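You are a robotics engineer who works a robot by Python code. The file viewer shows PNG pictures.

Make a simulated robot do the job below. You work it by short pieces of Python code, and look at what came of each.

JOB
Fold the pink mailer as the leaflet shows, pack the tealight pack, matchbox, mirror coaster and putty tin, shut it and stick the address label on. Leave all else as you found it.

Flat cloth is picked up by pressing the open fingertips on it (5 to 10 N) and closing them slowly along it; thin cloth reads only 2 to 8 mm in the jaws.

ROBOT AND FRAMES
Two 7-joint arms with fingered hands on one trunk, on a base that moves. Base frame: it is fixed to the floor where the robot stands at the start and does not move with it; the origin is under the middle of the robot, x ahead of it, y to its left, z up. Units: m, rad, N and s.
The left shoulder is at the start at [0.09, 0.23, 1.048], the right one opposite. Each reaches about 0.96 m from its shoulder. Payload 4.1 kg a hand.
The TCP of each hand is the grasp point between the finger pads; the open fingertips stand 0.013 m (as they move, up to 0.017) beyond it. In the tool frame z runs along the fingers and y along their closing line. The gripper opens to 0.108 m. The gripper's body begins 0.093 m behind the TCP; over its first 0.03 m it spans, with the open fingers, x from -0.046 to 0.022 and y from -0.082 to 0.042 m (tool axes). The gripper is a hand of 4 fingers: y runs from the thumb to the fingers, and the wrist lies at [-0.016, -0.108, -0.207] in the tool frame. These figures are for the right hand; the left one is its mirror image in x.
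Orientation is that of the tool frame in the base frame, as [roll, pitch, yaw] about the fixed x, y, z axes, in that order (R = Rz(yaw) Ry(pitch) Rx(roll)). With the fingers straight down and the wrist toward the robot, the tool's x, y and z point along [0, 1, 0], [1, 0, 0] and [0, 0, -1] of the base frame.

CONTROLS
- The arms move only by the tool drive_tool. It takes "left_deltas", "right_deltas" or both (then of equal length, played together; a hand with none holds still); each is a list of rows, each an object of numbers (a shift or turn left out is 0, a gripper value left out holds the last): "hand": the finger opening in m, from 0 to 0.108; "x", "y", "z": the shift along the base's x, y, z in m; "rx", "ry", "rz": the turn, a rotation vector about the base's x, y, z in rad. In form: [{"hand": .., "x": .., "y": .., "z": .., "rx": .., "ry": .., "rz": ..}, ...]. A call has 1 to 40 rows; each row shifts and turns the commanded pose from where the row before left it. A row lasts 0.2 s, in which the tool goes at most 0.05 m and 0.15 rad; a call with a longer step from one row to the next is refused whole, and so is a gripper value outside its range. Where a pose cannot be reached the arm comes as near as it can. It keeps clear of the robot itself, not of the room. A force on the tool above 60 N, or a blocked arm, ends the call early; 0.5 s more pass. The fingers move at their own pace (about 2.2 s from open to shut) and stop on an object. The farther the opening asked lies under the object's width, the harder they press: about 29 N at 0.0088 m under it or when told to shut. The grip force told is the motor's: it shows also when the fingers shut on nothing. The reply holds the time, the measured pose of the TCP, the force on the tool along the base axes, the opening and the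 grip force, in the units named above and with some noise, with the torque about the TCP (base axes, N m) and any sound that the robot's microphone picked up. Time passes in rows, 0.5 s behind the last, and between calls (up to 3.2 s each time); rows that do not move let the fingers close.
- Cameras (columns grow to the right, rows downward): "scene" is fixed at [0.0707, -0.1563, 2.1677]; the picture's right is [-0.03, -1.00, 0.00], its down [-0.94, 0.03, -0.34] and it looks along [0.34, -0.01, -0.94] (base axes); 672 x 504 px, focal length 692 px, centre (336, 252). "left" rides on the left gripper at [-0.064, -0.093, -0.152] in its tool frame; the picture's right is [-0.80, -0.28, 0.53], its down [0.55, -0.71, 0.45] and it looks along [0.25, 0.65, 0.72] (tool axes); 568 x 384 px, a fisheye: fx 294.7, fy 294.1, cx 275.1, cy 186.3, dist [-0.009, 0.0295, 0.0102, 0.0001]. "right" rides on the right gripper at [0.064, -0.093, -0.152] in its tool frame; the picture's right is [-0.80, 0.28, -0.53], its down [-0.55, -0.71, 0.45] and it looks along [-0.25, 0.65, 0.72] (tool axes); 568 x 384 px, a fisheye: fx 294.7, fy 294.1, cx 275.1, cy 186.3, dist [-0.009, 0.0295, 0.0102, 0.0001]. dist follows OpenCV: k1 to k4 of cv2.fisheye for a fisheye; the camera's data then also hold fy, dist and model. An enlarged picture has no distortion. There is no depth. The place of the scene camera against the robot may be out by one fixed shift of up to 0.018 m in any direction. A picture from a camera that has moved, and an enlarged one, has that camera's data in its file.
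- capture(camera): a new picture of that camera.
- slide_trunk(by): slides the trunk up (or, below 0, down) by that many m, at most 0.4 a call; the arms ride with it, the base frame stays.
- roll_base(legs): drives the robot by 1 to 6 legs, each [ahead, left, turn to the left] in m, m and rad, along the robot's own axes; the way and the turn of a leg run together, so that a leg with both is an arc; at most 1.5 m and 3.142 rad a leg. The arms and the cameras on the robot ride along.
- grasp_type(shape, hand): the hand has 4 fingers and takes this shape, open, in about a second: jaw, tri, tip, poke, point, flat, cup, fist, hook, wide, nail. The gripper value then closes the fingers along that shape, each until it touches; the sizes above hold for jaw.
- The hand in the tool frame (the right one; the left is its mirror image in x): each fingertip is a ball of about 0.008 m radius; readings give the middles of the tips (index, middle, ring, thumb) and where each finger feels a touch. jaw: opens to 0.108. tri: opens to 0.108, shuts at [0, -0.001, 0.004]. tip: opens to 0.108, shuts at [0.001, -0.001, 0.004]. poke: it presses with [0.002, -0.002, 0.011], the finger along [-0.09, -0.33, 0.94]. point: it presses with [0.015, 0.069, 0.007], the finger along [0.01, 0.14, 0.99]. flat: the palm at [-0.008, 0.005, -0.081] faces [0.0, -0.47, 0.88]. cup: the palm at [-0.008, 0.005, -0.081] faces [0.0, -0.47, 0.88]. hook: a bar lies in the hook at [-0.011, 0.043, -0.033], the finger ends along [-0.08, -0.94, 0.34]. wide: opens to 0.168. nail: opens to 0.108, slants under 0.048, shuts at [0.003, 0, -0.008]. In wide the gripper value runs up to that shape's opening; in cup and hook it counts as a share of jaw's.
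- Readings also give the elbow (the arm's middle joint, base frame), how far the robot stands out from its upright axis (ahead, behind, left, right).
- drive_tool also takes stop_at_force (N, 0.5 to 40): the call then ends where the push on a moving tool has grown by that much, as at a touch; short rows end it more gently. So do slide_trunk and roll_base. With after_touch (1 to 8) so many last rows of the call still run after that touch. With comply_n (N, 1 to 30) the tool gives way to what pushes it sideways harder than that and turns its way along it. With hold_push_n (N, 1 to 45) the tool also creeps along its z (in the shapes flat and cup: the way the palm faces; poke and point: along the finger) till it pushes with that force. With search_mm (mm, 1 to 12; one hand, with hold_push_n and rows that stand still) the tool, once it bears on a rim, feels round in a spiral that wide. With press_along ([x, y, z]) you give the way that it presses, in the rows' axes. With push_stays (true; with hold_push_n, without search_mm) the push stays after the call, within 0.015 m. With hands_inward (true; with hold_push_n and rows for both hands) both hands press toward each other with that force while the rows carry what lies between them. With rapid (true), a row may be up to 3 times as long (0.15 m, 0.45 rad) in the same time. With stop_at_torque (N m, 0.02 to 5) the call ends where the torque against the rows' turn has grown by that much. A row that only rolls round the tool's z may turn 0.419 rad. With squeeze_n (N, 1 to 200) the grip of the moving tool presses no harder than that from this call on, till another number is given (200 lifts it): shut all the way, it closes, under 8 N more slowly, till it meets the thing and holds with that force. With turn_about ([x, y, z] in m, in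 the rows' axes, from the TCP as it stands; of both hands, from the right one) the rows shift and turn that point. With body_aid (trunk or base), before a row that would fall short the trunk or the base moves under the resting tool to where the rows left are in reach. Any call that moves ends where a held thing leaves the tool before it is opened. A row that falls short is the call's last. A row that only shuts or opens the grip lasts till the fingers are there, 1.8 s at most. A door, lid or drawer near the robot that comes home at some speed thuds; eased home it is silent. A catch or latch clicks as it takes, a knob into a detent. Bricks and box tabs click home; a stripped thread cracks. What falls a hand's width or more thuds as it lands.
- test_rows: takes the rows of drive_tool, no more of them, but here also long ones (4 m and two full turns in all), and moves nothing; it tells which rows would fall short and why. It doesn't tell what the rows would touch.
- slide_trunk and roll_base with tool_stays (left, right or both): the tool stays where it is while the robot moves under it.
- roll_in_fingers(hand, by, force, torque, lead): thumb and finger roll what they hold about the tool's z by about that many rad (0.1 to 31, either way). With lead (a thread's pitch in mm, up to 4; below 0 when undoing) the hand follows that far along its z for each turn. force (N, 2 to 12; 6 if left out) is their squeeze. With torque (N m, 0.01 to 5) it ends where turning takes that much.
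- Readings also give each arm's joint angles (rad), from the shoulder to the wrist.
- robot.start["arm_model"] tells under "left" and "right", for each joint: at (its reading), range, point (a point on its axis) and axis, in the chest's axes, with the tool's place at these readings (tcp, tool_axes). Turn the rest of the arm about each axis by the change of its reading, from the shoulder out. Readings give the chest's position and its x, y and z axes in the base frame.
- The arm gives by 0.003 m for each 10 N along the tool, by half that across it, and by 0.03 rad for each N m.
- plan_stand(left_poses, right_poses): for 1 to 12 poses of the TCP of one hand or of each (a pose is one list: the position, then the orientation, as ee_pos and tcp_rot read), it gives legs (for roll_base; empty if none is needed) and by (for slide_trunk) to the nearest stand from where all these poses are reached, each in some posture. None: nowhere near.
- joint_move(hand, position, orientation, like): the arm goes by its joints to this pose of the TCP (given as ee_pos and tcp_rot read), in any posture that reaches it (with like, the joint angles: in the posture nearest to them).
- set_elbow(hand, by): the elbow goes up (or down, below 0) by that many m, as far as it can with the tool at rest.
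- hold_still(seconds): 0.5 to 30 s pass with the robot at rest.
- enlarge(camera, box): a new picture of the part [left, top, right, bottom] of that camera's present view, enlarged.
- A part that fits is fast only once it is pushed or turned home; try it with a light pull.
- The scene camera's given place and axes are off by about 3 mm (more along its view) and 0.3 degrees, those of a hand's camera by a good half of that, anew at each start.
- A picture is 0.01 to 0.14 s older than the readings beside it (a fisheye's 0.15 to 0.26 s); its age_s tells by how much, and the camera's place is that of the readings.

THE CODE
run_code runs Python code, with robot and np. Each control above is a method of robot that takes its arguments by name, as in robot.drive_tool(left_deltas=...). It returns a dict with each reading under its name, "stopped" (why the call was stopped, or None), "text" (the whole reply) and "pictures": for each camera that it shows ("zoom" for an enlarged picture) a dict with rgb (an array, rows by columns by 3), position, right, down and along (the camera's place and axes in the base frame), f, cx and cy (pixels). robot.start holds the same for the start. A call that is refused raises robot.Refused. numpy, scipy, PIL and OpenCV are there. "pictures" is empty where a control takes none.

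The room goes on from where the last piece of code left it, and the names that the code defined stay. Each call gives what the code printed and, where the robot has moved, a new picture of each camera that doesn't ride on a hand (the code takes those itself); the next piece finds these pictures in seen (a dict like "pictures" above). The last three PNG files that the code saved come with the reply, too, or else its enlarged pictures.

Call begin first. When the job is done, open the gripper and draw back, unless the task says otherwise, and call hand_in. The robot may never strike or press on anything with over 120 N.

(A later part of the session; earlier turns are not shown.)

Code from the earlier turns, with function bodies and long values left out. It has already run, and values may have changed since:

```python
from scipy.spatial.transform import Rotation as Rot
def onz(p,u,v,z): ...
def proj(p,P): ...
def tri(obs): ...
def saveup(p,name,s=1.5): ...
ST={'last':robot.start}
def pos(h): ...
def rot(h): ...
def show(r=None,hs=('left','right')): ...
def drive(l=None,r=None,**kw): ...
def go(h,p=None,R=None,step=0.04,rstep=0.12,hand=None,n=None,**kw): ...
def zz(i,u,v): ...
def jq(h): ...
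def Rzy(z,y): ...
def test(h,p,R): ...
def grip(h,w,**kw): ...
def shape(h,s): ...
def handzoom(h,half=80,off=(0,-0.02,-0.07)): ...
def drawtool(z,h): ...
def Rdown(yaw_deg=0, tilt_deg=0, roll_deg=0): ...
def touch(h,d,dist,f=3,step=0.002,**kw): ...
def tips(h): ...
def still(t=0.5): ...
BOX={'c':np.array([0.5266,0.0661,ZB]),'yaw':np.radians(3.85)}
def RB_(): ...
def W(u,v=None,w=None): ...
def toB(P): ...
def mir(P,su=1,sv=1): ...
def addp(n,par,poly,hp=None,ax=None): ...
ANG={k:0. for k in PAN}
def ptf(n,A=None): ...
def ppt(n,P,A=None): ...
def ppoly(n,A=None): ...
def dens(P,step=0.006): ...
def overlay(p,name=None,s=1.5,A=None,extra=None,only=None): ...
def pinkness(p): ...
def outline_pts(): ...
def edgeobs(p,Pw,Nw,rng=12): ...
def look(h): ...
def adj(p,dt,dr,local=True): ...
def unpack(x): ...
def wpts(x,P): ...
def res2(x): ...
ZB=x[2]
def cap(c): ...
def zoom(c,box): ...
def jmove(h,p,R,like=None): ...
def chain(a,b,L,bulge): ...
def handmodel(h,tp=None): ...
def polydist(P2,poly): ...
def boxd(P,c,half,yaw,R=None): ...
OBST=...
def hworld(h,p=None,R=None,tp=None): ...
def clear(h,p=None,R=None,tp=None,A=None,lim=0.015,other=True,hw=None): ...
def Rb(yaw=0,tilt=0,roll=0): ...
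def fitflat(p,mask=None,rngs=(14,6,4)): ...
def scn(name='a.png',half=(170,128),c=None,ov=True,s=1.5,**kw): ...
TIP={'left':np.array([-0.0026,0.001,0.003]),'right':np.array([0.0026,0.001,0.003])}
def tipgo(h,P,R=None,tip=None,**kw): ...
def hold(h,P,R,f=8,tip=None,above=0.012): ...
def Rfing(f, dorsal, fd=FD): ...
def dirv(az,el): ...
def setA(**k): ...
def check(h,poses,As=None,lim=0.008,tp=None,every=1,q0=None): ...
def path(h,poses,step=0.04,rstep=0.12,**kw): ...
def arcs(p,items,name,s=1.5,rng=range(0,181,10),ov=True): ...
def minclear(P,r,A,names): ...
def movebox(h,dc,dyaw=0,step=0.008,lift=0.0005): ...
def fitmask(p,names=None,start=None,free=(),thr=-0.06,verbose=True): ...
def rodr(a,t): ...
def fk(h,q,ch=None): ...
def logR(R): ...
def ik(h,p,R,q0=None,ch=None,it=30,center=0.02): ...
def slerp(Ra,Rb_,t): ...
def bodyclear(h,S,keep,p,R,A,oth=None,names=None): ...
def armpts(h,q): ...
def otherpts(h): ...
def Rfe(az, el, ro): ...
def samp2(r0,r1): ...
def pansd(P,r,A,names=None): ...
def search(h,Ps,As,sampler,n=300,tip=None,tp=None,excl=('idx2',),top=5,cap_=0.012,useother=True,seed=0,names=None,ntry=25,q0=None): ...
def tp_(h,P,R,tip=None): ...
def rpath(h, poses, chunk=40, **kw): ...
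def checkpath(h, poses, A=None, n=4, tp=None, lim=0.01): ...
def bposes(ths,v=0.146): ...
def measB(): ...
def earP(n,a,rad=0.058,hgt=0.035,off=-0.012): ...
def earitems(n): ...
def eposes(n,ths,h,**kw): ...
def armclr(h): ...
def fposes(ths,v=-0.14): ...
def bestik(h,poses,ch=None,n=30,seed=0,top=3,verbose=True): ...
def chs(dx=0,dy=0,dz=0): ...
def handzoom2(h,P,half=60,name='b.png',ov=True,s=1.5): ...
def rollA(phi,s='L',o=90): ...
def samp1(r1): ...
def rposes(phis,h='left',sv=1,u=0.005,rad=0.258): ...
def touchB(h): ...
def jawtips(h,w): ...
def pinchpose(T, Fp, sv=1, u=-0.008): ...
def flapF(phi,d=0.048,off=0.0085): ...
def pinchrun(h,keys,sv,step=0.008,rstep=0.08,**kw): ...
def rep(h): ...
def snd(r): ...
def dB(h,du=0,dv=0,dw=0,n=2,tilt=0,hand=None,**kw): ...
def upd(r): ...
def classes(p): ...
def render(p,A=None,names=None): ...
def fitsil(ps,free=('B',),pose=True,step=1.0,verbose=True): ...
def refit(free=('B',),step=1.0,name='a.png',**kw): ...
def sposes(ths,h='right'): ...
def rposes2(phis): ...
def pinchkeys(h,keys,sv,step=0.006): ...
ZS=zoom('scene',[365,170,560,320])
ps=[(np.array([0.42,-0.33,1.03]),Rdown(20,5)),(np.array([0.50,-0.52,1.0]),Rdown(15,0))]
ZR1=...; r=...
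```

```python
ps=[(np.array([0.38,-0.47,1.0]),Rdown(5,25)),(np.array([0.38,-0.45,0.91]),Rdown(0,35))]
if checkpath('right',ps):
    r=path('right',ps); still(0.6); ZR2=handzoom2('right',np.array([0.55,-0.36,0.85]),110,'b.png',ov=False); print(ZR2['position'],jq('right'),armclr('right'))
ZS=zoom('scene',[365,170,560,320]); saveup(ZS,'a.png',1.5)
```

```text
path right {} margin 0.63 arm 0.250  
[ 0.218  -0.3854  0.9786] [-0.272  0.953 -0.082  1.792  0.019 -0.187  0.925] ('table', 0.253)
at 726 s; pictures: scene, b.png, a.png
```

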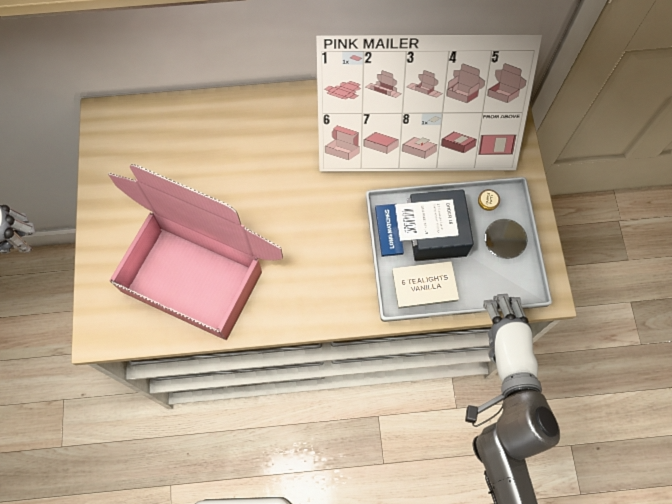

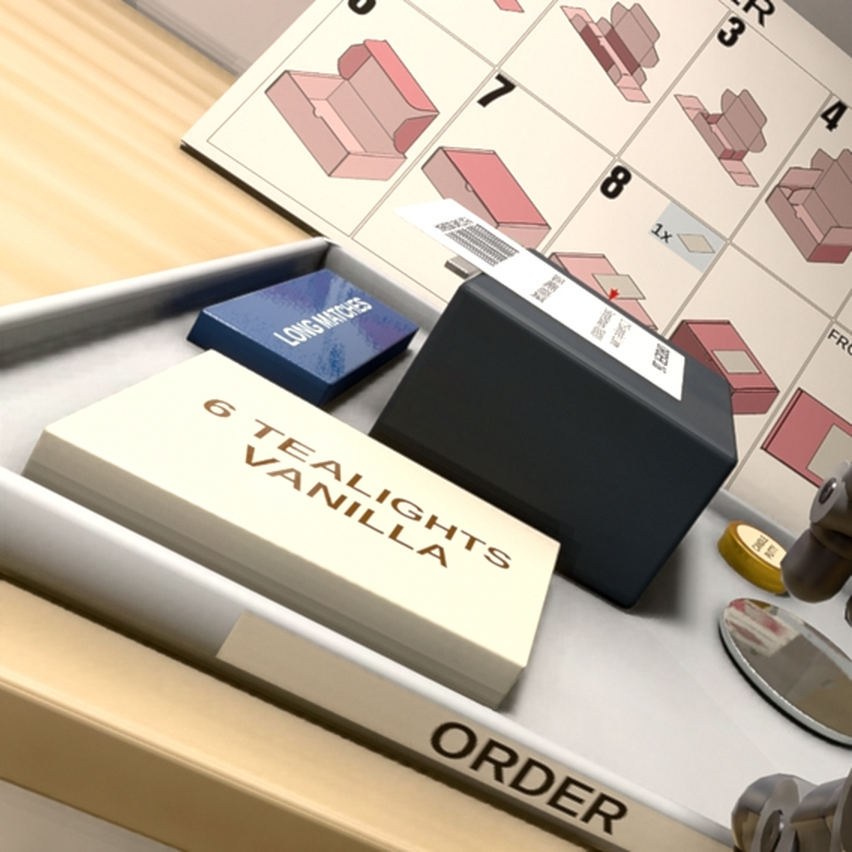

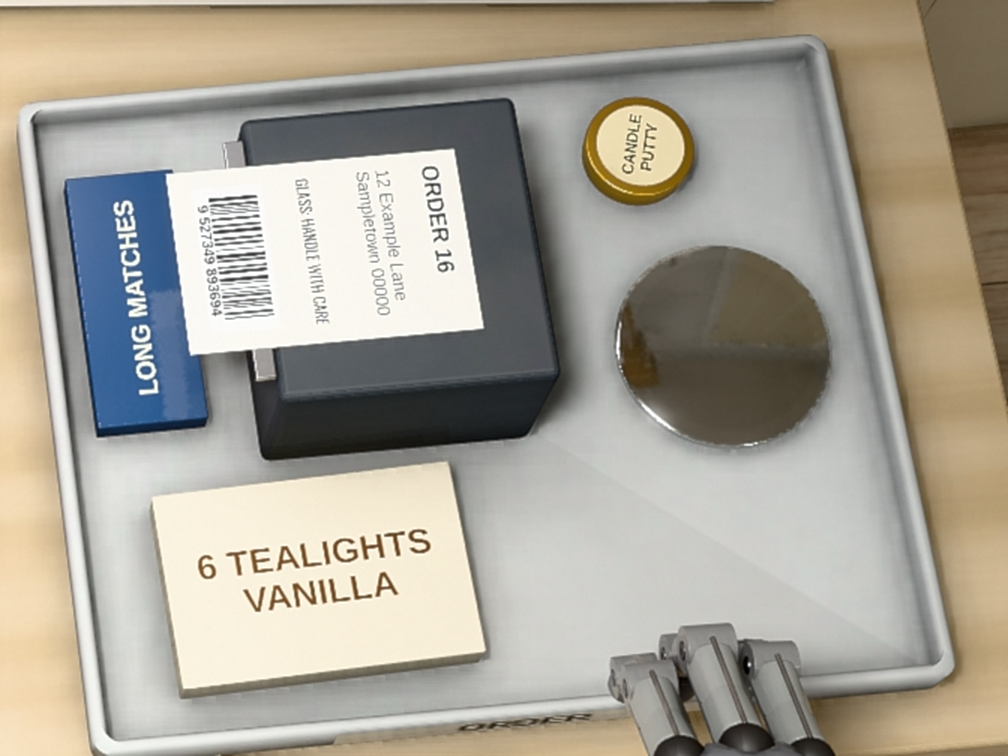

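```python
def T3(s=None,a=None,b=None):
    o=[(p,(q[0]+0.5)/1.5-0.5,(q[1]+0.5)/1.5-0.5) for p,q in ((ZS,s),(ZR1,a),(ZR2,b)) if q is not None]; X,e=tri(o); return X,round(max(e)*1000,1)
G={}
for k,v in {'teaFL':((183,690),(83,371),(45,428)),'teaFR':((486,652),(338,560),(525,666)),'teaBR':((448,461),(483,446),(560,545)),'teaBL':((154,496),(290,284),(211,349)),
 'teaFRbot':((480,661),(343,568),(497,710)),
 'matFL':((97,429),(323,239),(203,310)),'matFR':((207,418),None,(331,385)),'matBL':((67,179),None,(326,270)),'matFLbot':((98,436),(323,254),(188,338)),
 'labFL':((190,354),(380,193),(394,208)),'labBL':((166,173),(510,152),(450,198)),'labFR':((483,328),(572,363),(681,401)),'labBR':((454,149),(665,297),(684,355)),
 'dispFR':((557,373),(583,423),(735,462)),'dispFL':((281,399),(402,263),(463,286)),'dispFRbot':((528,434),(553,482),(628,606)),
 'tin':((641,147),(748,430),(762,546)),'trayBL':((28,110),(512,152),(327,241))}.items():
    G[k]=T3(*v)[0]; print(k,*T3(*v))
for z in (0.827,0.83): print('mirror',[onz(ZS,u/1.5,v/1.5,z) for u,v in [(616,346),(831,346),(722,246),(724,445)]])
print('tin',[onz(ZS,u/1.5,v/1.5,G['tin'][2]) for u,v in [(588,148),(693,146)]])
print('mirror R1',[onz(ZR1,u/1.5,v/1.5,0.828) for u,v in [(626,545),(760,550),(690,477),(695,617)]])
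```

```text
teaFL [ 0.4282 -0.2858  0.8416] 1.0
teaFR [ 0.4396 -0.4048  0.8426] 0.8
teaBR [ 0.5186 -0.3971  0.8416] 1.6
teaBL [ 0.5084 -0.2783  0.8413] 1.1
teaFRbot [ 0.4408 -0.4052  0.8262] 0.5
matFL [ 0.5388 -0.2581  0.8373] 1.2
matFR [ 0.5417 -0.3022  0.8379] 0.7
matBL [ 0.6479 -0.2503  0.8373] 0.1
matFLbot [ 0.5387 -0.2587  0.8263] 0.9
labFL [ 0.545  -0.2904  0.9014] 1.1
labBL [ 0.6218 -0.2851  0.9002] 1.2
labFR [ 0.553  -0.4041  0.9008] 0.8
labBR [ 0.6284 -0.3989  0.9012] 1.5
dispFR [ 0.5349 -0.4311  0.8981] 0.5
dispFL [ 0.5281 -0.3245  0.8974] 1.1
dispFRbot [ 0.5352 -0.432   0.8278] 0.9
tin [ 0.6555 -0.4877  0.838 ] 1.5
trayBL [ 0.6793 -0.2358  0.8383] 1.7
mirror [array([ 0.5719, -0.4717,  0.827 ]), array([ 0.5695, -0.5595,  0.827 ]), array([ 0.6147, -0.5199,  0.827 ]), array([ 0.5279, -0.5111,  0.827 ])]
mirror [array([ 0.5707, -0.471 ,  0.83  ]), array([ 0.5683, -0.5586,  0.83  ]), array([ 0.6135, -0.5191,  0.83  ]), array([ 0.5269, -0.5103,  0.83  ])]
tin [array([ 0.6555, -0.4663,  0.838 ]), array([ 0.6552, -0.5098,  0.838 ])]
mirror R1 [array([ 0.5389, -0.4866,  0.828 ]), array([ 0.5995, -0.5497,  0.828 ]), array([ 0.6011, -0.4842,  0.828 ]), array([ 0.5369, -0.5438,  0.828 ])]
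at 726 s; pictures: none, as the robot has not moved
```

```python
ZF=0.826
def obox(c,half,yaw): 
    c=np.array(c,float);half=np.array(half,float); return lambda P:boxd(P,c,half,yaw)
def ocyl(c,r,z0,z1):
    def f(P):
        a=np.hypot(P[:,0]-c[0],P[:,1]-c[1])-r; b=np.maximum(z0-P[:,2],P[:,2]-z1); return np.hypot(np.maximum(a,0),np.maximum(b,0))+np.minimum(np.maximum(a,b),0)
    return f
TC=np.array([0.554,-0.411,0]); TY=0.06; Rt=Rot.from_euler('z',TY).as_matrix()
def trayf(P):
    fl_=boxd(P,TC+[0,0,0.823],np.array([0.14,0.17,0.003]),TY)
    for c,hf in [([0.138,0,0.83],[0.003,0.17,0.009]),([-0.138,0,0.83],[0.003,0.17,0.009]),([0,0.167,0.83],[0.14,0.003,0.009]),([0,-0.167,0.83],[0.14,0.003,0.009])]:
        fl_=np.minimum(fl_,boxd(P,TC+Rt@np.array(c),np.array(hf),TY))
    return fl_
OBST['tray']=trayf
OBST['disp']=obox([0.588,-0.374,0.862],[0.0575,0.055,0.037],0.066)
OBST['label']=obox([0.587,-0.3446,0.900],[0.0385,0.057,0.0015],0.068)
OBST['peel']=obox([0.584,-0.317,0.897],[0.05,0.005,0.003],0.066)
TEA=dict(c=np.array([0.4737,-0.3415,0.834]),yaw=np.radians(5.4)); MAT=dict(c=np.array([0.5948,-0.2762,0.832]),yaw=np.radians(4.1))
OBST['tea']=obox(TEA['c'],[0.04,0.06,0.008],TEA['yaw']); OBST['mat']=obox(MAT['c'],[0.0547,0.022,0.006],MAT['yaw'])
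OBST['mir']=ocyl([0.570,-0.515],0.044,0.826,0.830); OBST['tin']=ocyl([0.6555,-0.488],0.0217,0.826,0.838)
r=go('right',[0.42,-0.40,1.02],Rdown(40,10)); r=go('right',[0.45,-0.35,1.02],Rdown(95,0)); print(jq('right'))
r=shape('right','wide'); still(); print(ST['last']['right_grip_width'],ST['last']['right_fingertips'])
WT={}
for w in (0.14,0.132,0.118,0.105):
    r=grip('right',w); r=still(); WT[w]=np.array(r['right_fingertips']); print(w,r['right_grip_width'],r['right_fingertips'])
r=grip('right',0.134)
```

```text
[ 1.225  1.257 -1.576  0.951 -0.609  1.421  1.211]
0.1681 [[0.0097, 0.0912, -0.0196], [-0.009, 0.0913, -0.019], [-0.0275, 0.0914, -0.0234], [-0.0101, -0.0899, -0.0156]]
0.14 0.1387 [[0.0081, 0.0766, -0.0072], [-0.01, 0.078, -0.006], [-0.0267, 0.0778, -0.0093], [-0.0093, -0.0749, -0.0049]]
0.132 0.1317 [[0.0095, 0.0729, -0.004], [-0.0103, 0.0736, -0.0031], [-0.0267, 0.0736, -0.0067], [-0.0086, -0.0725, -0.0058]]
0.118 0.1186 [[0.0092, 0.0651, 0.0008], [-0.0098, 0.0653, 0.0017], [-0.0266, 0.0674, -0.0028], [-0.0076, -0.0662, -0.0021]]
0.105 0.1056 [[0.0088, 0.0605, 0.004], [-0.0094, 0.06, 0.0035], [-0.0282, 0.0609, -0.0002], [-0.0069, -0.0599, 0.0026]]
at 741 s; pictures: scene
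```

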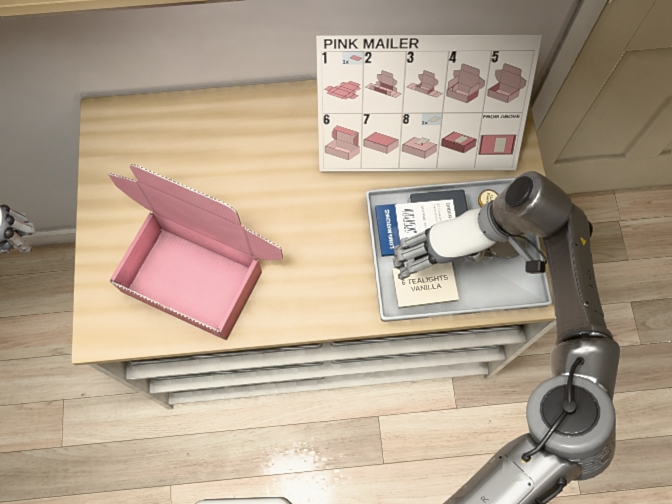

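```python
Rg=Rdown(95.4,1.3); Pg=TEA['c']-Rg@np.array([-0.0085,0,0]); Pg[2]=0.8375
r=grip('right',0.138); still()
print(clear('right',Pg,Rg,lim=0.02)); print(clear('right',Pg,Rg,WT[0.118],lim=0.02))
r=go('right',Pg+[0,0,0.08],Rg); r=go('right',Pg+[0,0,0.022],Rg,step=0.02); r=go('right',Pg+[0,0,0.02],Rg); print(pos('right')-Pg)
r=touch('right',[0,0,-1],pos('right')[2]-Pg[2],f=3,step=0.002); show(r,['right']); print(tips('right'))
still(); overlay(cap('right'),'b.png',only=['base'],extra=[G[k] for k in ('teaFL','teaFR','teaBL','teaBR')])
```

```text
{'tray': (7, 'th2'), 'table': (12, 'th2'), 'tea': (7, 'mid2')}
{'tray': (3, 'mid2'), 'table': (9, 'mid2'), 'tea': (-3, 'mid2')}
[-0.0014 -0.0009  0.0211]
t 748.9 stopped: None
  right p [0.4646, -0.3447, 0.8373] rpy [3.117, -0.004, -3.043] F [-0.6, 0.6, 0.0] w 0.1374 gf 0.0
[[ 0.4482 -0.2705  0.844 ]
 [ 0.4671 -0.2689  0.8434]
 [ 0.4838 -0.2662  0.8487]
 [ 0.4811 -0.4209  0.8402]]
at 749 s; pictures: scene, b.png
```

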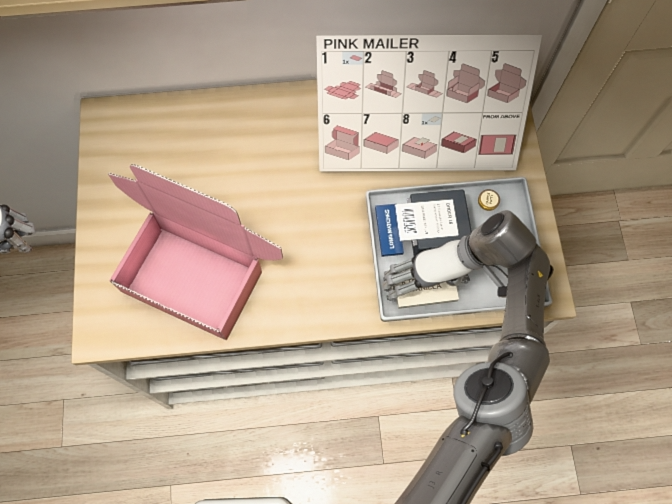

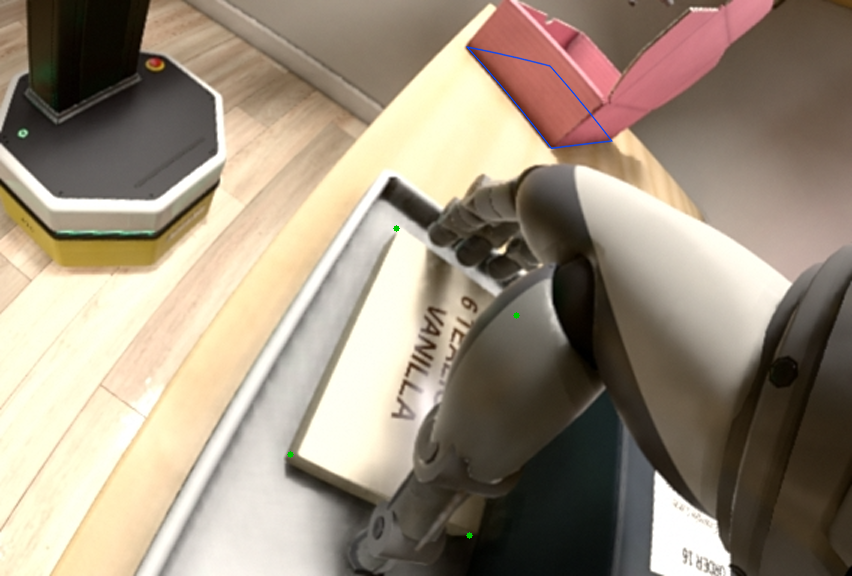

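```python
r=drive(r=[{'z':-0.0015,'y':0.001}]); r=grip('right',0.10,squeeze_n=12); r=still(); show(r,['right']); print(tips('right'))
r=drive(r=[{'z':0.005}]*6); r=still(); show(r,['right']); print(r['right_mean force'])
overlay(cap('right'),'b.png',only=['base'])
```

```text
t 751.9 stopped: None
  right p [0.4639, -0.3432, 0.8368] rpy [3.107, -0.006, -3.044] F [0.4, -0.2, 3.3] w 0.1137 gf 11.9
  > right_touch: [[0.0087, 0.059, -0.004], [-0.0097, 0.0579, 0.0026], [-0.0267, 0.0595, -0.002], [-0.0065, -0.0601, -0.0066]]
[[ 0.4484 -0.2782  0.8367]
 [ 0.4678 -0.278   0.8351]
 [ 0.4847 -0.2769  0.8399]
 [ 0.478  -0.4078  0.8352]]
t 754.1 stopped: None
  right p [0.4628, -0.3443, 0.866] rpy [3.117, -0.005, -3.045] F [0.4, -0.9, -0.8] w 0.1138 gf 12.0
  > right_touch: [[0.0093, 0.0589, -0.0032], [-0.01, 0.0593, 0.0036], [-0.027, 0.0592, -0.0026], [-0.0069, -0.0601, -0.0063]]
[-0.26, -0.04, -1.13]
at 754 s; pictures: scene, b.png
```

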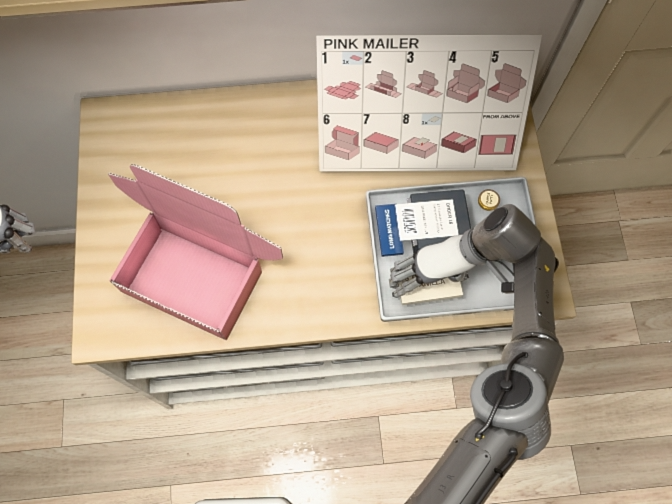

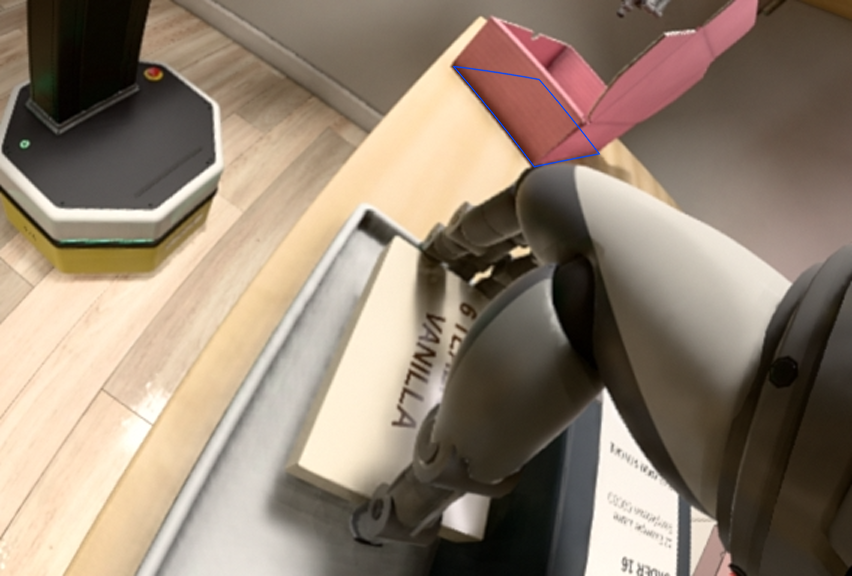

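```python
del OBST['tea']
rel=Rg.T@(np.array([0.4737,-0.3425,0.826])-np.array([0.4639,-0.3432,0.8368]))  # pack's bottom centre in the tool frame
z=refit(step=0.4,name=None); ANG['B']-=0.7
Rp=Rb(90,1.3); Pp=W(0.021,0.014,0.0)-Rp@rel
ps=[(np.r_[pos('right')[:2]+[-0.015,0],0.97],rot('right')),(W(-0.03,-0.2,0.135),Rp),(Pp+RB_()@np.array([-0.015,0,0.115]),Rp),(Pp+[0,0,0.085],Rp),(Pp+[0,0,0.012],Rp)]
ok=checkpath('right',ps,lim=0.015); print(clear('right',Pp,Rp,WT[0.132],lim=0.015))
if ok:
    r=path('right',ps[:3],step=0.025,rstep=0.06); snd(r); show(r,['right'])
    r=path('right',ps[3:],step=0.012,stop_at_force=4); snd(r); print(toB(pos('right')))
    r=touch('right',[0,0,-1],0.018,f=2,step=0.001); snd(r); print(toB(pos('right')),toB(pos('right')+rot('right')@rel)); rep('right')
    z=scn(c=W(0,0,0.03),half=(95,71)); overlay(cap('right'),'b.png')
```

```text
sil [0.4985 0.1275] -0.458 {'B': np.float64(89.1)}
path right {'T': (3, 'wrist', 4), 'lid': (3, 'wrist', 4), 'wR': (5, 'wrist', 4), 'table': (14, 'mid2', 4), 'base': (12, 'mid2', 4)} margin 0.36 arm 0.008  
{'table': (9, 'th2'), 'base': (7, 'th2'), 'iL': (12, 'mid2'), 'lid': (3, 'wrist'), 'wR': (4, 'wrist'), 'T': (5, 'wrist')}
at 754 s; pictures: 763_zoom.png
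```

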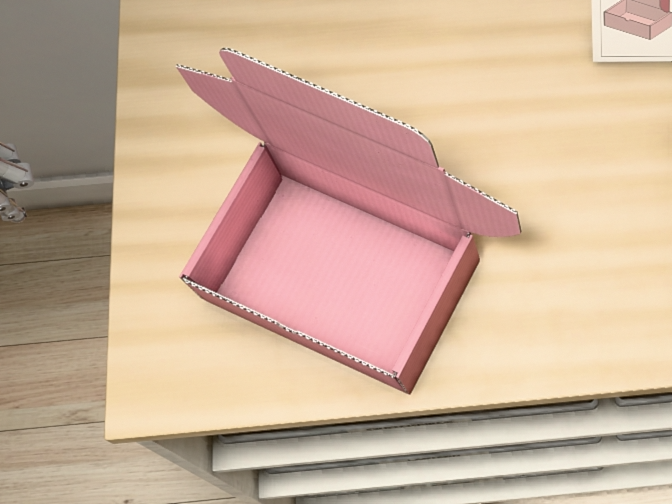

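```python
Pp=W(0.005,0.012,0.0)-Rp@rel
ps=[(np.r_[pos('right')[:2]+[-0.015,0],0.97],rot('right')),(W(-0.04,-0.2,0.135),Rp),(Pp+RB_()@np.array([-0.01,0,0.115]),Rp),(Pp+[0,0,0.085],Rp),(Pp+[0,0,0.012],Rp)]
ok=checkpath('right',ps,lim=0.02)
if ok:
    r=path('right',ps[:3],step=0.025,rstep=0.06); snd(r); show(r,['right'])
    r=path('right',ps[3:],step=0.012,stop_at_force=4); snd(r); print(toB(pos('right')))
    r=touch('right',[0,0,-1],0.018,f=2,step=0.001); snd(r); print(toB(pos('right')),toB(pos('right')+rot('right')@rel)); rep('right')
    z=scn(c=W(0,0,0.03),half=(95,71)); overlay(cap('right'),'b.png')
```

```text
path right {'T': (19, 'wrist', 4), 'table': (14, 'mid2', 4), 'base': (12, 'mid2', 4), 'lid': (19, 'wrist', 4)} margin 0.30 arm 0.024  
t 760.7 stopped: None
  right p [0.4905, 0.1458, 0.9468] rpy [3.121, 0.005, 2.684] F [-0.5, 0.2, -0.7] w 0.1147 gf 12.1
  > right_touch: [[0.0082, 0.0598, -0.0038], [-0.0089, 0.0588, 0.0023], [-0.027, 0.0588, -0.0016], [-0.0067, -0.0602, -0.0067]]
[-0.004   0.0129  0.0235]
  > stopped in row 12 (right hand): the force on the tool changed by as much as was asked; the commanded pose now lies on the row's line, as far along as the tool got
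[-0.0043  0.0131  0.0143] [0.0055 0.0129 0.0035]
  w 0.114 gf 12.0 F [0.42, -0.01, 0.74] idx [-0.0129  0.0789  0.0146] th [ 0.0042 -0.0523  0.0134] touch [array([-0.0135,  0.0718,  0.0179]), array([0.0045, 0.0714, 0.0135]), array([0.0231, 0.0721, 0.0184]), array([ 0.0032, -0.0468,  0.0182])]
at 769 s; pictures: scene, a.png, b.png
```

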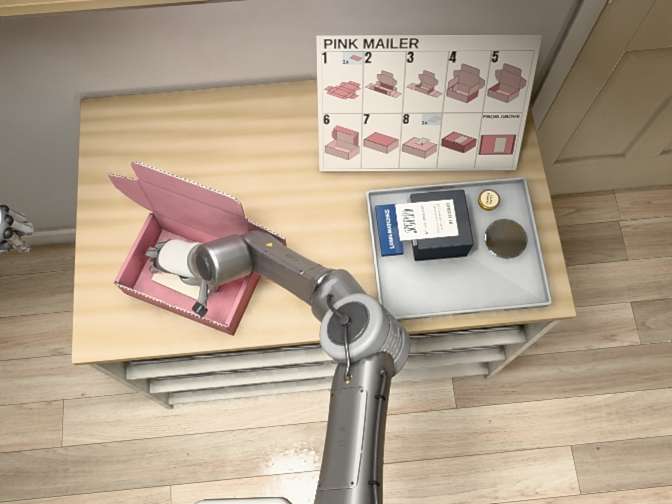

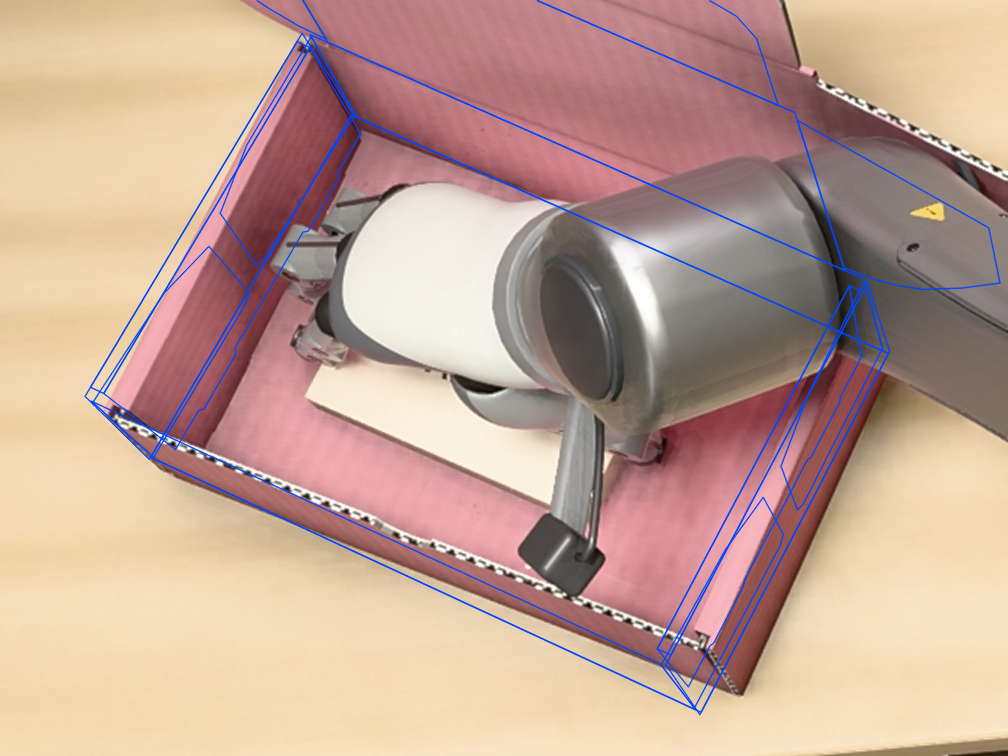

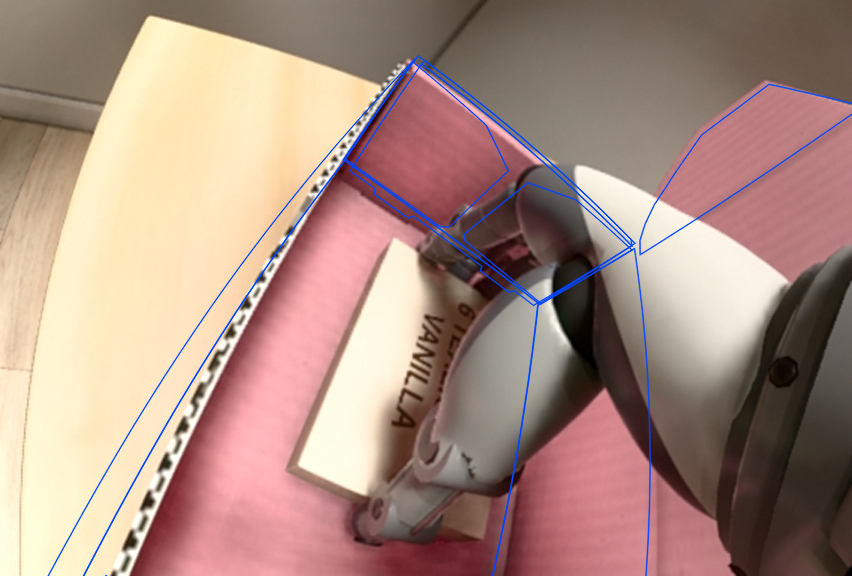

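```python
r=touch('right',[0,0,-1],0.005,f=3,step=0.0005); snd(r); print(toB(pos('right')+rot('right')@rel))
r=grip('right',0.132,squeeze_n=200); rep('right')
r=go('right',pos('right')+RB_()@np.array([-0.008,0,0.05]),step=0.012); r=go('right',pos('right')+RB_()@np.array([-0.01,0,0.07]),step=0.02)
r=go('right',W(-0.08,-0.25,0.16)); still()
z=refit(step=1.0,name=None); ANG['B']-=0.7; z=scn(c=W(0,0,0.03),half=(95,71))
```

```text
> stopped in row 7 (right hand): the force on the tool changed by as much as was asked; the commanded pose now lies on the row's line, as far along as the tool got
[0.0054 0.0127 0.003 ]
  w 0.1312 gf 0.0 F [0.13, 0.36, 0.39] idx [-0.012   0.0873  0.0199] th [ 0.0052 -0.0591  0.0179] touch []
sil [0.5018 0.1194] -0.3971 {'B': np.float64(88.4)}
at 779 s; pictures: scene, a.png
```

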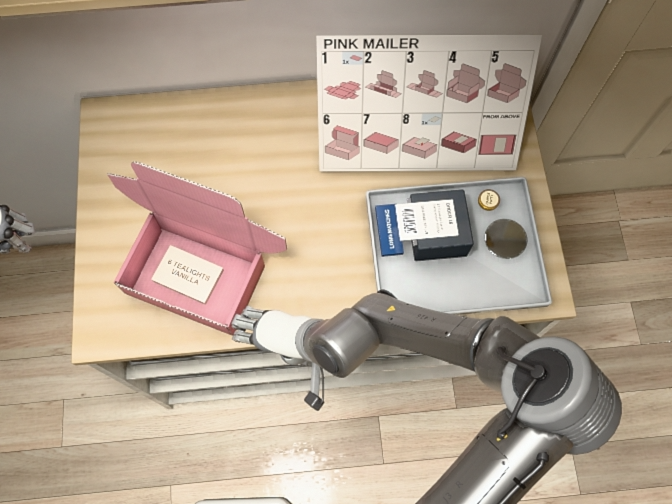

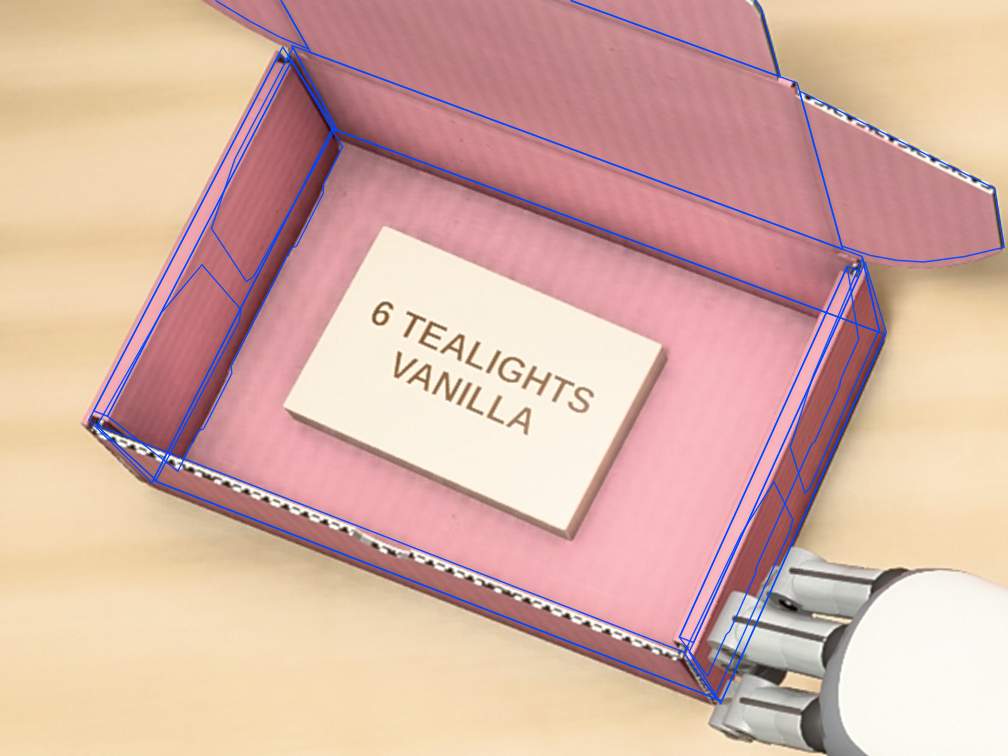

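```python
def upx(z,u,v,w,s=1.5): return onz(z,(u+0.5)/s-0.5,(v+0.5)/s-0.5,ZB+w)
cs=np.array([toB(upx(z,u,v,0.016)) for u,v in [(385,226),(662,347),(567,530),(286,406)]]); print(cs,cs.mean(0))
S=cap('scene'); _,_,pts,axs=fk('right',jq('right'))
ex=np.array([pts[5]+axs[5]*s for s in (0.03,0.06,0.09)]+[pts[5],pts[4],pts[3],pts[3]+axs[3]*0.07])
c=proj(S,pts[5])[0]; zz_=zoom('scene',[c[0]-60,c[1]-110,c[0]+240,c[1]+115]); overlay(zz_,'b.png',extra=ex); print(proj(zz_,ex)*1.5)
```

```text
[[ 0.0433  0.0745  0.016 ]
 [ 0.0371 -0.0448  0.016 ]
 [-0.0412 -0.0415  0.016 ]
 [-0.0355  0.0776  0.016 ]] [0.0009 0.0165 0.016 ]
[[154.1271 414.0533]
 [103.1369 458.6803]
 [ 50.572  504.6855]
 [203.6124 370.7434]
 [718.3546 392.2647]
 [939.4022 548.0234]
 [841.2641 449.6508]]
at 779 s; pictures: b.png
```

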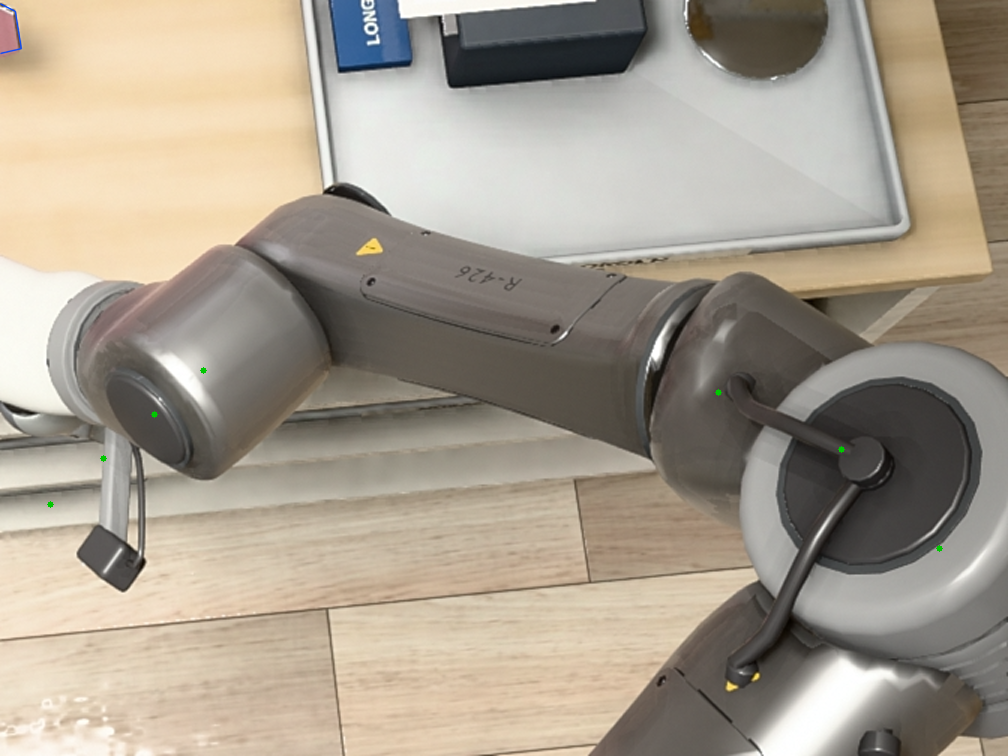

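```python
def armpts(h,q):
    _,_,pts,axs=fk(h,q); sg=-1 if h=='right' else 1; a6=axs[5]*sg; fa=(pts[5]-pts[4])/np.linalg.norm(pts[5]-pts[4])
    P=[pts[5]+a6*s for s in (-0.005,0.03,0.06)]; r=[0.045,0.045,0.042]
    a,b=pts[5]+a6*0.065,pts[4]+fa*0.04
    for t in np.linspace(0.15,1,6): P.append(a+(b-a)*t); r.append(0.038+0.01*t)
    P+=[pts[4],pts[3]+axs[3]*0.03,pts[3]-axs[3]*0.03]; r+=[0.055,0.07,0.07]
    for t in np.linspace(0.3,0.85,4): P.append(pts[1]+(pts[3]-pts[1])*t); r.append(0.06)
    return np.array(P),np.array(r)
r=shape('right','poke')
PK=dict(c=np.array([0.001,0.0165]))
def setpk(u,v,yaw=0): OBST['tea']=obox(W(u,v,0.008),[0.04,0.06,0.008],BOX['yaw']+yaw)
setpk(0.001,0.0165)
# push on the pack's front face, finger leaning so that the hand stays clear of the front wall
Ps=[W(-0.052,0.012,0.0115),W(-0.018,0.012,0.0115)]
def sampc(r):
    def s(rs):
        a=np.array([rs.uniform(*b) for b in r]); R=Rb(*a); return a,(lambda t:R)
    return s
tea_=OBST.pop('tea')
out=search('right',Ps,[ANG,ANG],sampc([(30,100),(0,30),(-20,20)]),n=400,ntry=30,top=4,cap_=0.012)
OBST['tea']=tea_
```

```text
clear 0.010 margin 0.83 arm 0.041 True [73. 15. 15.] [ 1.12  0.61 -1.74  1.37 -0.33 -0.01  2.  ]
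clear 0.009 margin 0.63 arm 0.047 True [66.  8. 15.] [ 1.28  0.58 -1.94  1.43 -0.09 -0.13  2.03]
clear 0.012 margin 0.62 arm 0.034 True [64.  6. 20.] [ 1.29  0.58 -1.95  1.39 -0.06 -0.05  2.09]
clear 0.009 margin 0.96 arm 0.040 True [73. 19. 18.] [ 1.01  0.62 -1.6   1.35 -0.38  0.02  1.97]
at 780 s; pictures: scene
```

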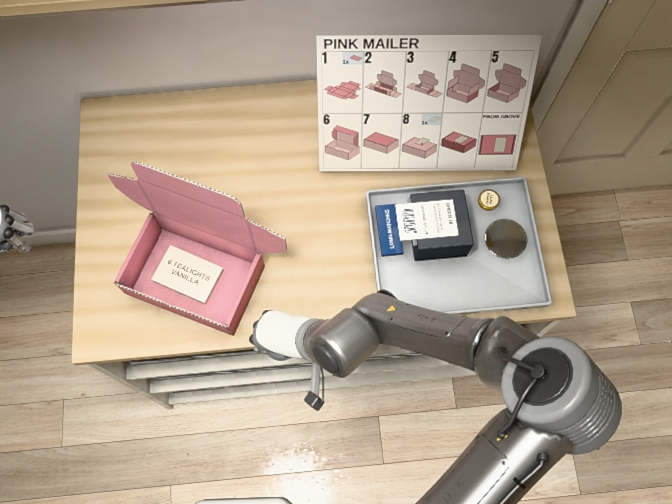

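```python
Rn=Rb(73,15,15)
ps=[tp_('right',W(-0.06,-0.12,0.15),Rn),tp_('right',W(-0.053,0.014,0.12),Rn),tp_('right',W(-0.053,0.014,0.03),Rn),tp_('right',W(-0.053,0.014,0.012),Rn)]
ok=checkpath('right',ps,lim=0.012)
if ok:
    r=path('right',ps[:2]); print(armclr('right')); r=path('right',ps[2:],step=0.015,stop_at_force=4); snd(r); print(toB(tips('right'))[0],armclr('right'))
    r=tipgo('right',W(-0.015,0.014,0.012),step=0.004,stop_at_force=4); snd(r); rep('right'); print(armclr('right'))
    r=tipgo('right',W(-0.03,0.012,0.015),step=0.01); r=tipgo('right',W(-0.04,0.0,0.12),step=0.02); r=tipgo('right',W(-0.08,-0.2,0.15),Rb(50,15))
    z=refit(step=0.5,name=None); ANG['B']-=0.7; z=scn(c=W(0,0,0.03),half=(95,71))
```

```text
path right {'tea': (-8, 'idx2', 3), 'F': (9, 'th0', 2), 'table': (10, 'idx2', 3), 'base': (8, 'idx2', 3)} margin 0.39 arm 0.042
at 780 s; pictures: none, as the robot has not moved
```

```python
print(ST['last']['right_fingertips']); still(); print(ST['last']['right_fingertips'])
def shape(h,s):
    upd(robot.grasp_type(shape=s,hand=h)); return still(1.0)
ok=checkpath('right',ps,lim=0.012)
if ok:
    r=path('right',ps[:2]); print(armclr('right')); r=path('right',ps[2:],step=0.015,stop_at_force=4); snd(r); print(toB(tips('right'))[0],armclr('right'))
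    r=tipgo('right',W(-0.015,0.014,0.012),step=0.004,stop_at_force=4); snd(r); rep('right'); print(armclr('right'))
    r=tipgo('right',W(-0.03,0.012,0.015),step=0.01); r=tipgo('right',W(-0.04,0.0,0.12),step=0.02); r=tipgo('right',W(-0.08,-0.2,0.15),Rb(50,15))
    z=refit(step=0.5,name=None); ANG['B']-=0.7; z=scn(c=W(0,0,0.03),half=(95,71))
```

```text
[[-0.0026, 0.0395, 0.0073], [-0.0093, -0.0025, -0.049], [-0.0266, -0.0077, -0.0542], [0.0094, 0.0293, -0.013]]
[[0.0009, 0.0056, 0.0043], [-0.0102, -0.0038, -0.0512], [-0.0266, -0.0076, -0.0599], [0.0059, -0.0009, -0.0431]]
path right {'F': (-1, 'th0', 2), 'tea': (3, 'idx2', 3), 'table': (5, 'idx2', 3), 'base': (3, 'idx2', 3)} margin 0.39 arm 0.042
at 781 s; pictures: scene
```

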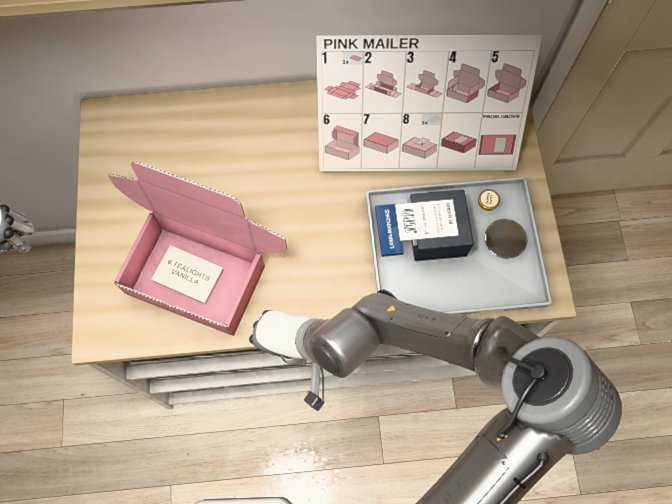

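```python
print(TIP, WT)
scn('a.png',half=(150,112),ov=False)
saveup(cap('scene'),'b.png',1.5)
```

```text
{'left': array([-0.0026,  0.001 ,  0.003 ]), 'right': array([0.0026, 0.001 , 0.003 ])} {0.14: array([[ 0.0081,  0.0766, -0.0072],
       [-0.01  ,  0.078 , -0.006 ],
       [-0.0267,  0.0778, -0.0093],
       [-0.0093, -0.0749, -0.0049]]), 0.132: array([[ 0.0095,  0.0729, -0.004 ],
       [-0.0103,  0.0736, -0.0031],
       [-0.0267,  0.0736, -0.0067],
       [-0.0086, -0.0725, -0.0058]]), 0.118: array([[ 0.0092,  0.0651,  0.0008],
       [-0.0098,  0.0653,  0.0017],
       [-0.0266,  0.0674, -0.0028],
       [-0.0076, -0.0662, -0.0021]]), 0.105: array([[ 0.0088,  0.0605,  0.004 ],
       [-0.0094,  0.06  ,  0.0035],
       [-0.0282,  0.0609, -0.0002],
       [-0.0069, -0.0599,  0.0026]])}
at 781 s; pictures: a.png, b.png
```

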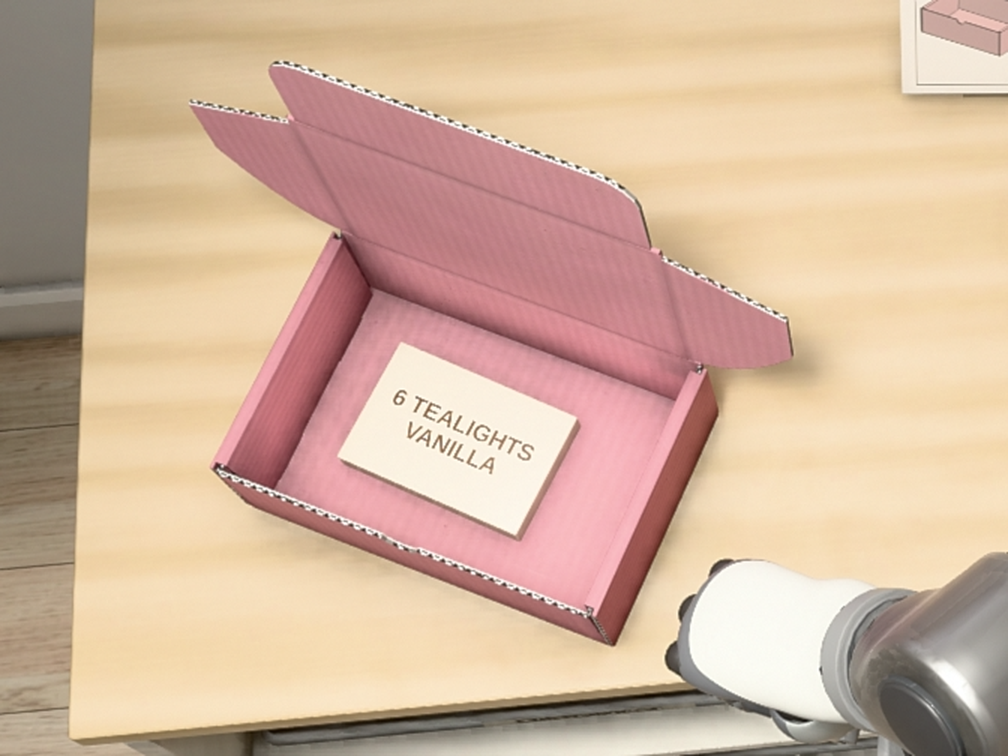

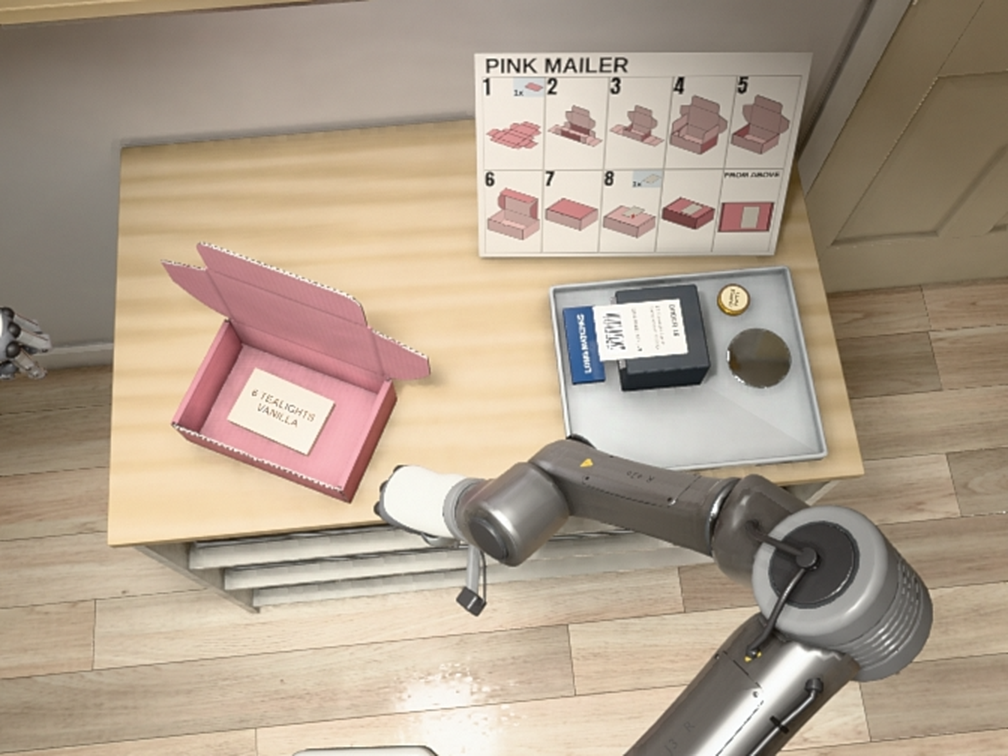

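```python
h='right'; print(ST['last']['right_fingertips'])
Ps=[W(-0.052,0.0165,0.06),W(-0.052,0.0165,0.012),W(-0.03,0.0165,0.012),W(-0.014,0.0165,0.012)]
tea=OBST.pop('tea')
o=search(h,Ps,[None]*4,sampc([(40,130),(-15,35),(-25,25)]),n=500,top=6)
OBST['tea']=tea
for oo in o[:3]:
    R=oo[6](0); print(np.round(oo[5]),clear(h,*tp_(h,Ps[1],R)),clear(h,*tp_(h,Ps[3],R)))
```

```text
[[0.0009, 0.0056, 0.0043], [-0.0102, -0.0038, -0.0512], [-0.0266, -0.0076, -0.0599], [0.0059, -0.0009, -0.0431]]
clear 0.004 margin 0.95 arm 0.034 True [90. 24. -2.] [ 1.04  0.66 -1.51  1.4  -0.69  0.13  1.84]
clear 0.011 margin 0.95 arm 0.018 True [89. 21.  5.] [ 1.1   0.65 -1.57  1.35 -0.58  0.2   1.9 ]
clear 0.006 margin 0.65 arm 0.027 True [80. 11. 10.] [ 1.35  0.62 -1.91  1.42 -0.33  0.05  2.08]
clear 0.005 margin 0.53 arm 0.027 True [84.  7.  3.] [ 1.46  0.58 -2.03  1.42 -0.35  0.04  2.1 ]
clear 0.011 margin 0.80 arm 0.010 True [93. 13.  1.] [ 1.27  0.63 -1.76  1.35 -0.6   0.2   2.  ]
clear 0.012 margin 0.85 arm 0.007 True [92. 15.  4.] [ 1.23  0.63 -1.71  1.33 -0.58  0.23  1.99]
[90. 24. -2.] {'table': (7, 'idx2'), 'tea': (3, 'idx2'), 'base': (5, 'idx2'), 'F': (4, 'th0'), 'oR': (13, 'wrist'), 'sR': (11, 'wrist'), 'iR': (13, 'wrist')} {'table': (7, 'idx2'), 'tea': (-11, 'idx2'), 'base': (5, 'idx2'), 'oR': (13, 'wrist'), 'sR': (11, 'wrist'), 'iR': (13, 'wrist')}
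[89. 21.  5.] {'table': (6, 'idx2'), 'tea': (3, 'idx2'), 'base': (4, 'idx2'), 'F': (11, 'th0')} {'table': (6, 'idx2'), 'tea': (-12, 'idx2'), 'base': (4, 'idx2')}
[80. 11. 10.] {'table': (5, 'idx2'), 'tea': (3, 'idx2'), 'base': (3, 'idx2'), 'F': (5, 'th0')} {'table': (5, 'idx2'), 'tea': (-13, 'idx2'), 'base': (3, 'idx2')}
at 781 s; pictures: none, as the robot has not moved
```

```python
Rn=Rb(87,20,4)
ap=[tp_(h,W(-0.055,-0.05,0.14),Rn),tp_(h,W(-0.052,0.0165,0.08),Rn),tp_(h,W(-0.052,0.0165,0.012),Rn)]
if checkpath(h,ap):
    r=path(h,ap[:2],step=0.03); r=path(h,ap[2:],step=0.012,stop_at_force=4); show(r,[h]); print(armclr(h), toB(tips(h))[0])
    r=touch(h,RB_()@[1,0,0],0.034,f=3,step=0.003); show(r,[h]); print(toB(tips(h))[0])
    scn('a.png',half=(130,98))
```

```text
path right {'F': (7, 'th0', 2), 'table': (6, 'idx2', 2), 'tea': (3, 'idx2', 2), 'base': (4, 'idx2', 2)} margin 0.38 arm 0.040  
t 787.0 stopped: None
  right p [0.4632, 0.1528, 0.8371] rpy [2.794, -0.069, 2.697] F [0.7, -0.1, 1.0] w 0.0 gf 0.0
('box', 0.04) [-0.0508  0.0178  0.0119]
t 789.9 stopped: None
  right p [0.4959, 0.1394, 0.8377] rpy [2.794, -0.069, 2.697] F [-0.2, -1.1, 0.4] w 0.0 gf 0.1
  > right_touch: [[-0.0048, 0.0016, 0.0014], -, -, -]
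[-0.0155  0.0181  0.0125]
at 790 s; pictures: scene, a.png
```

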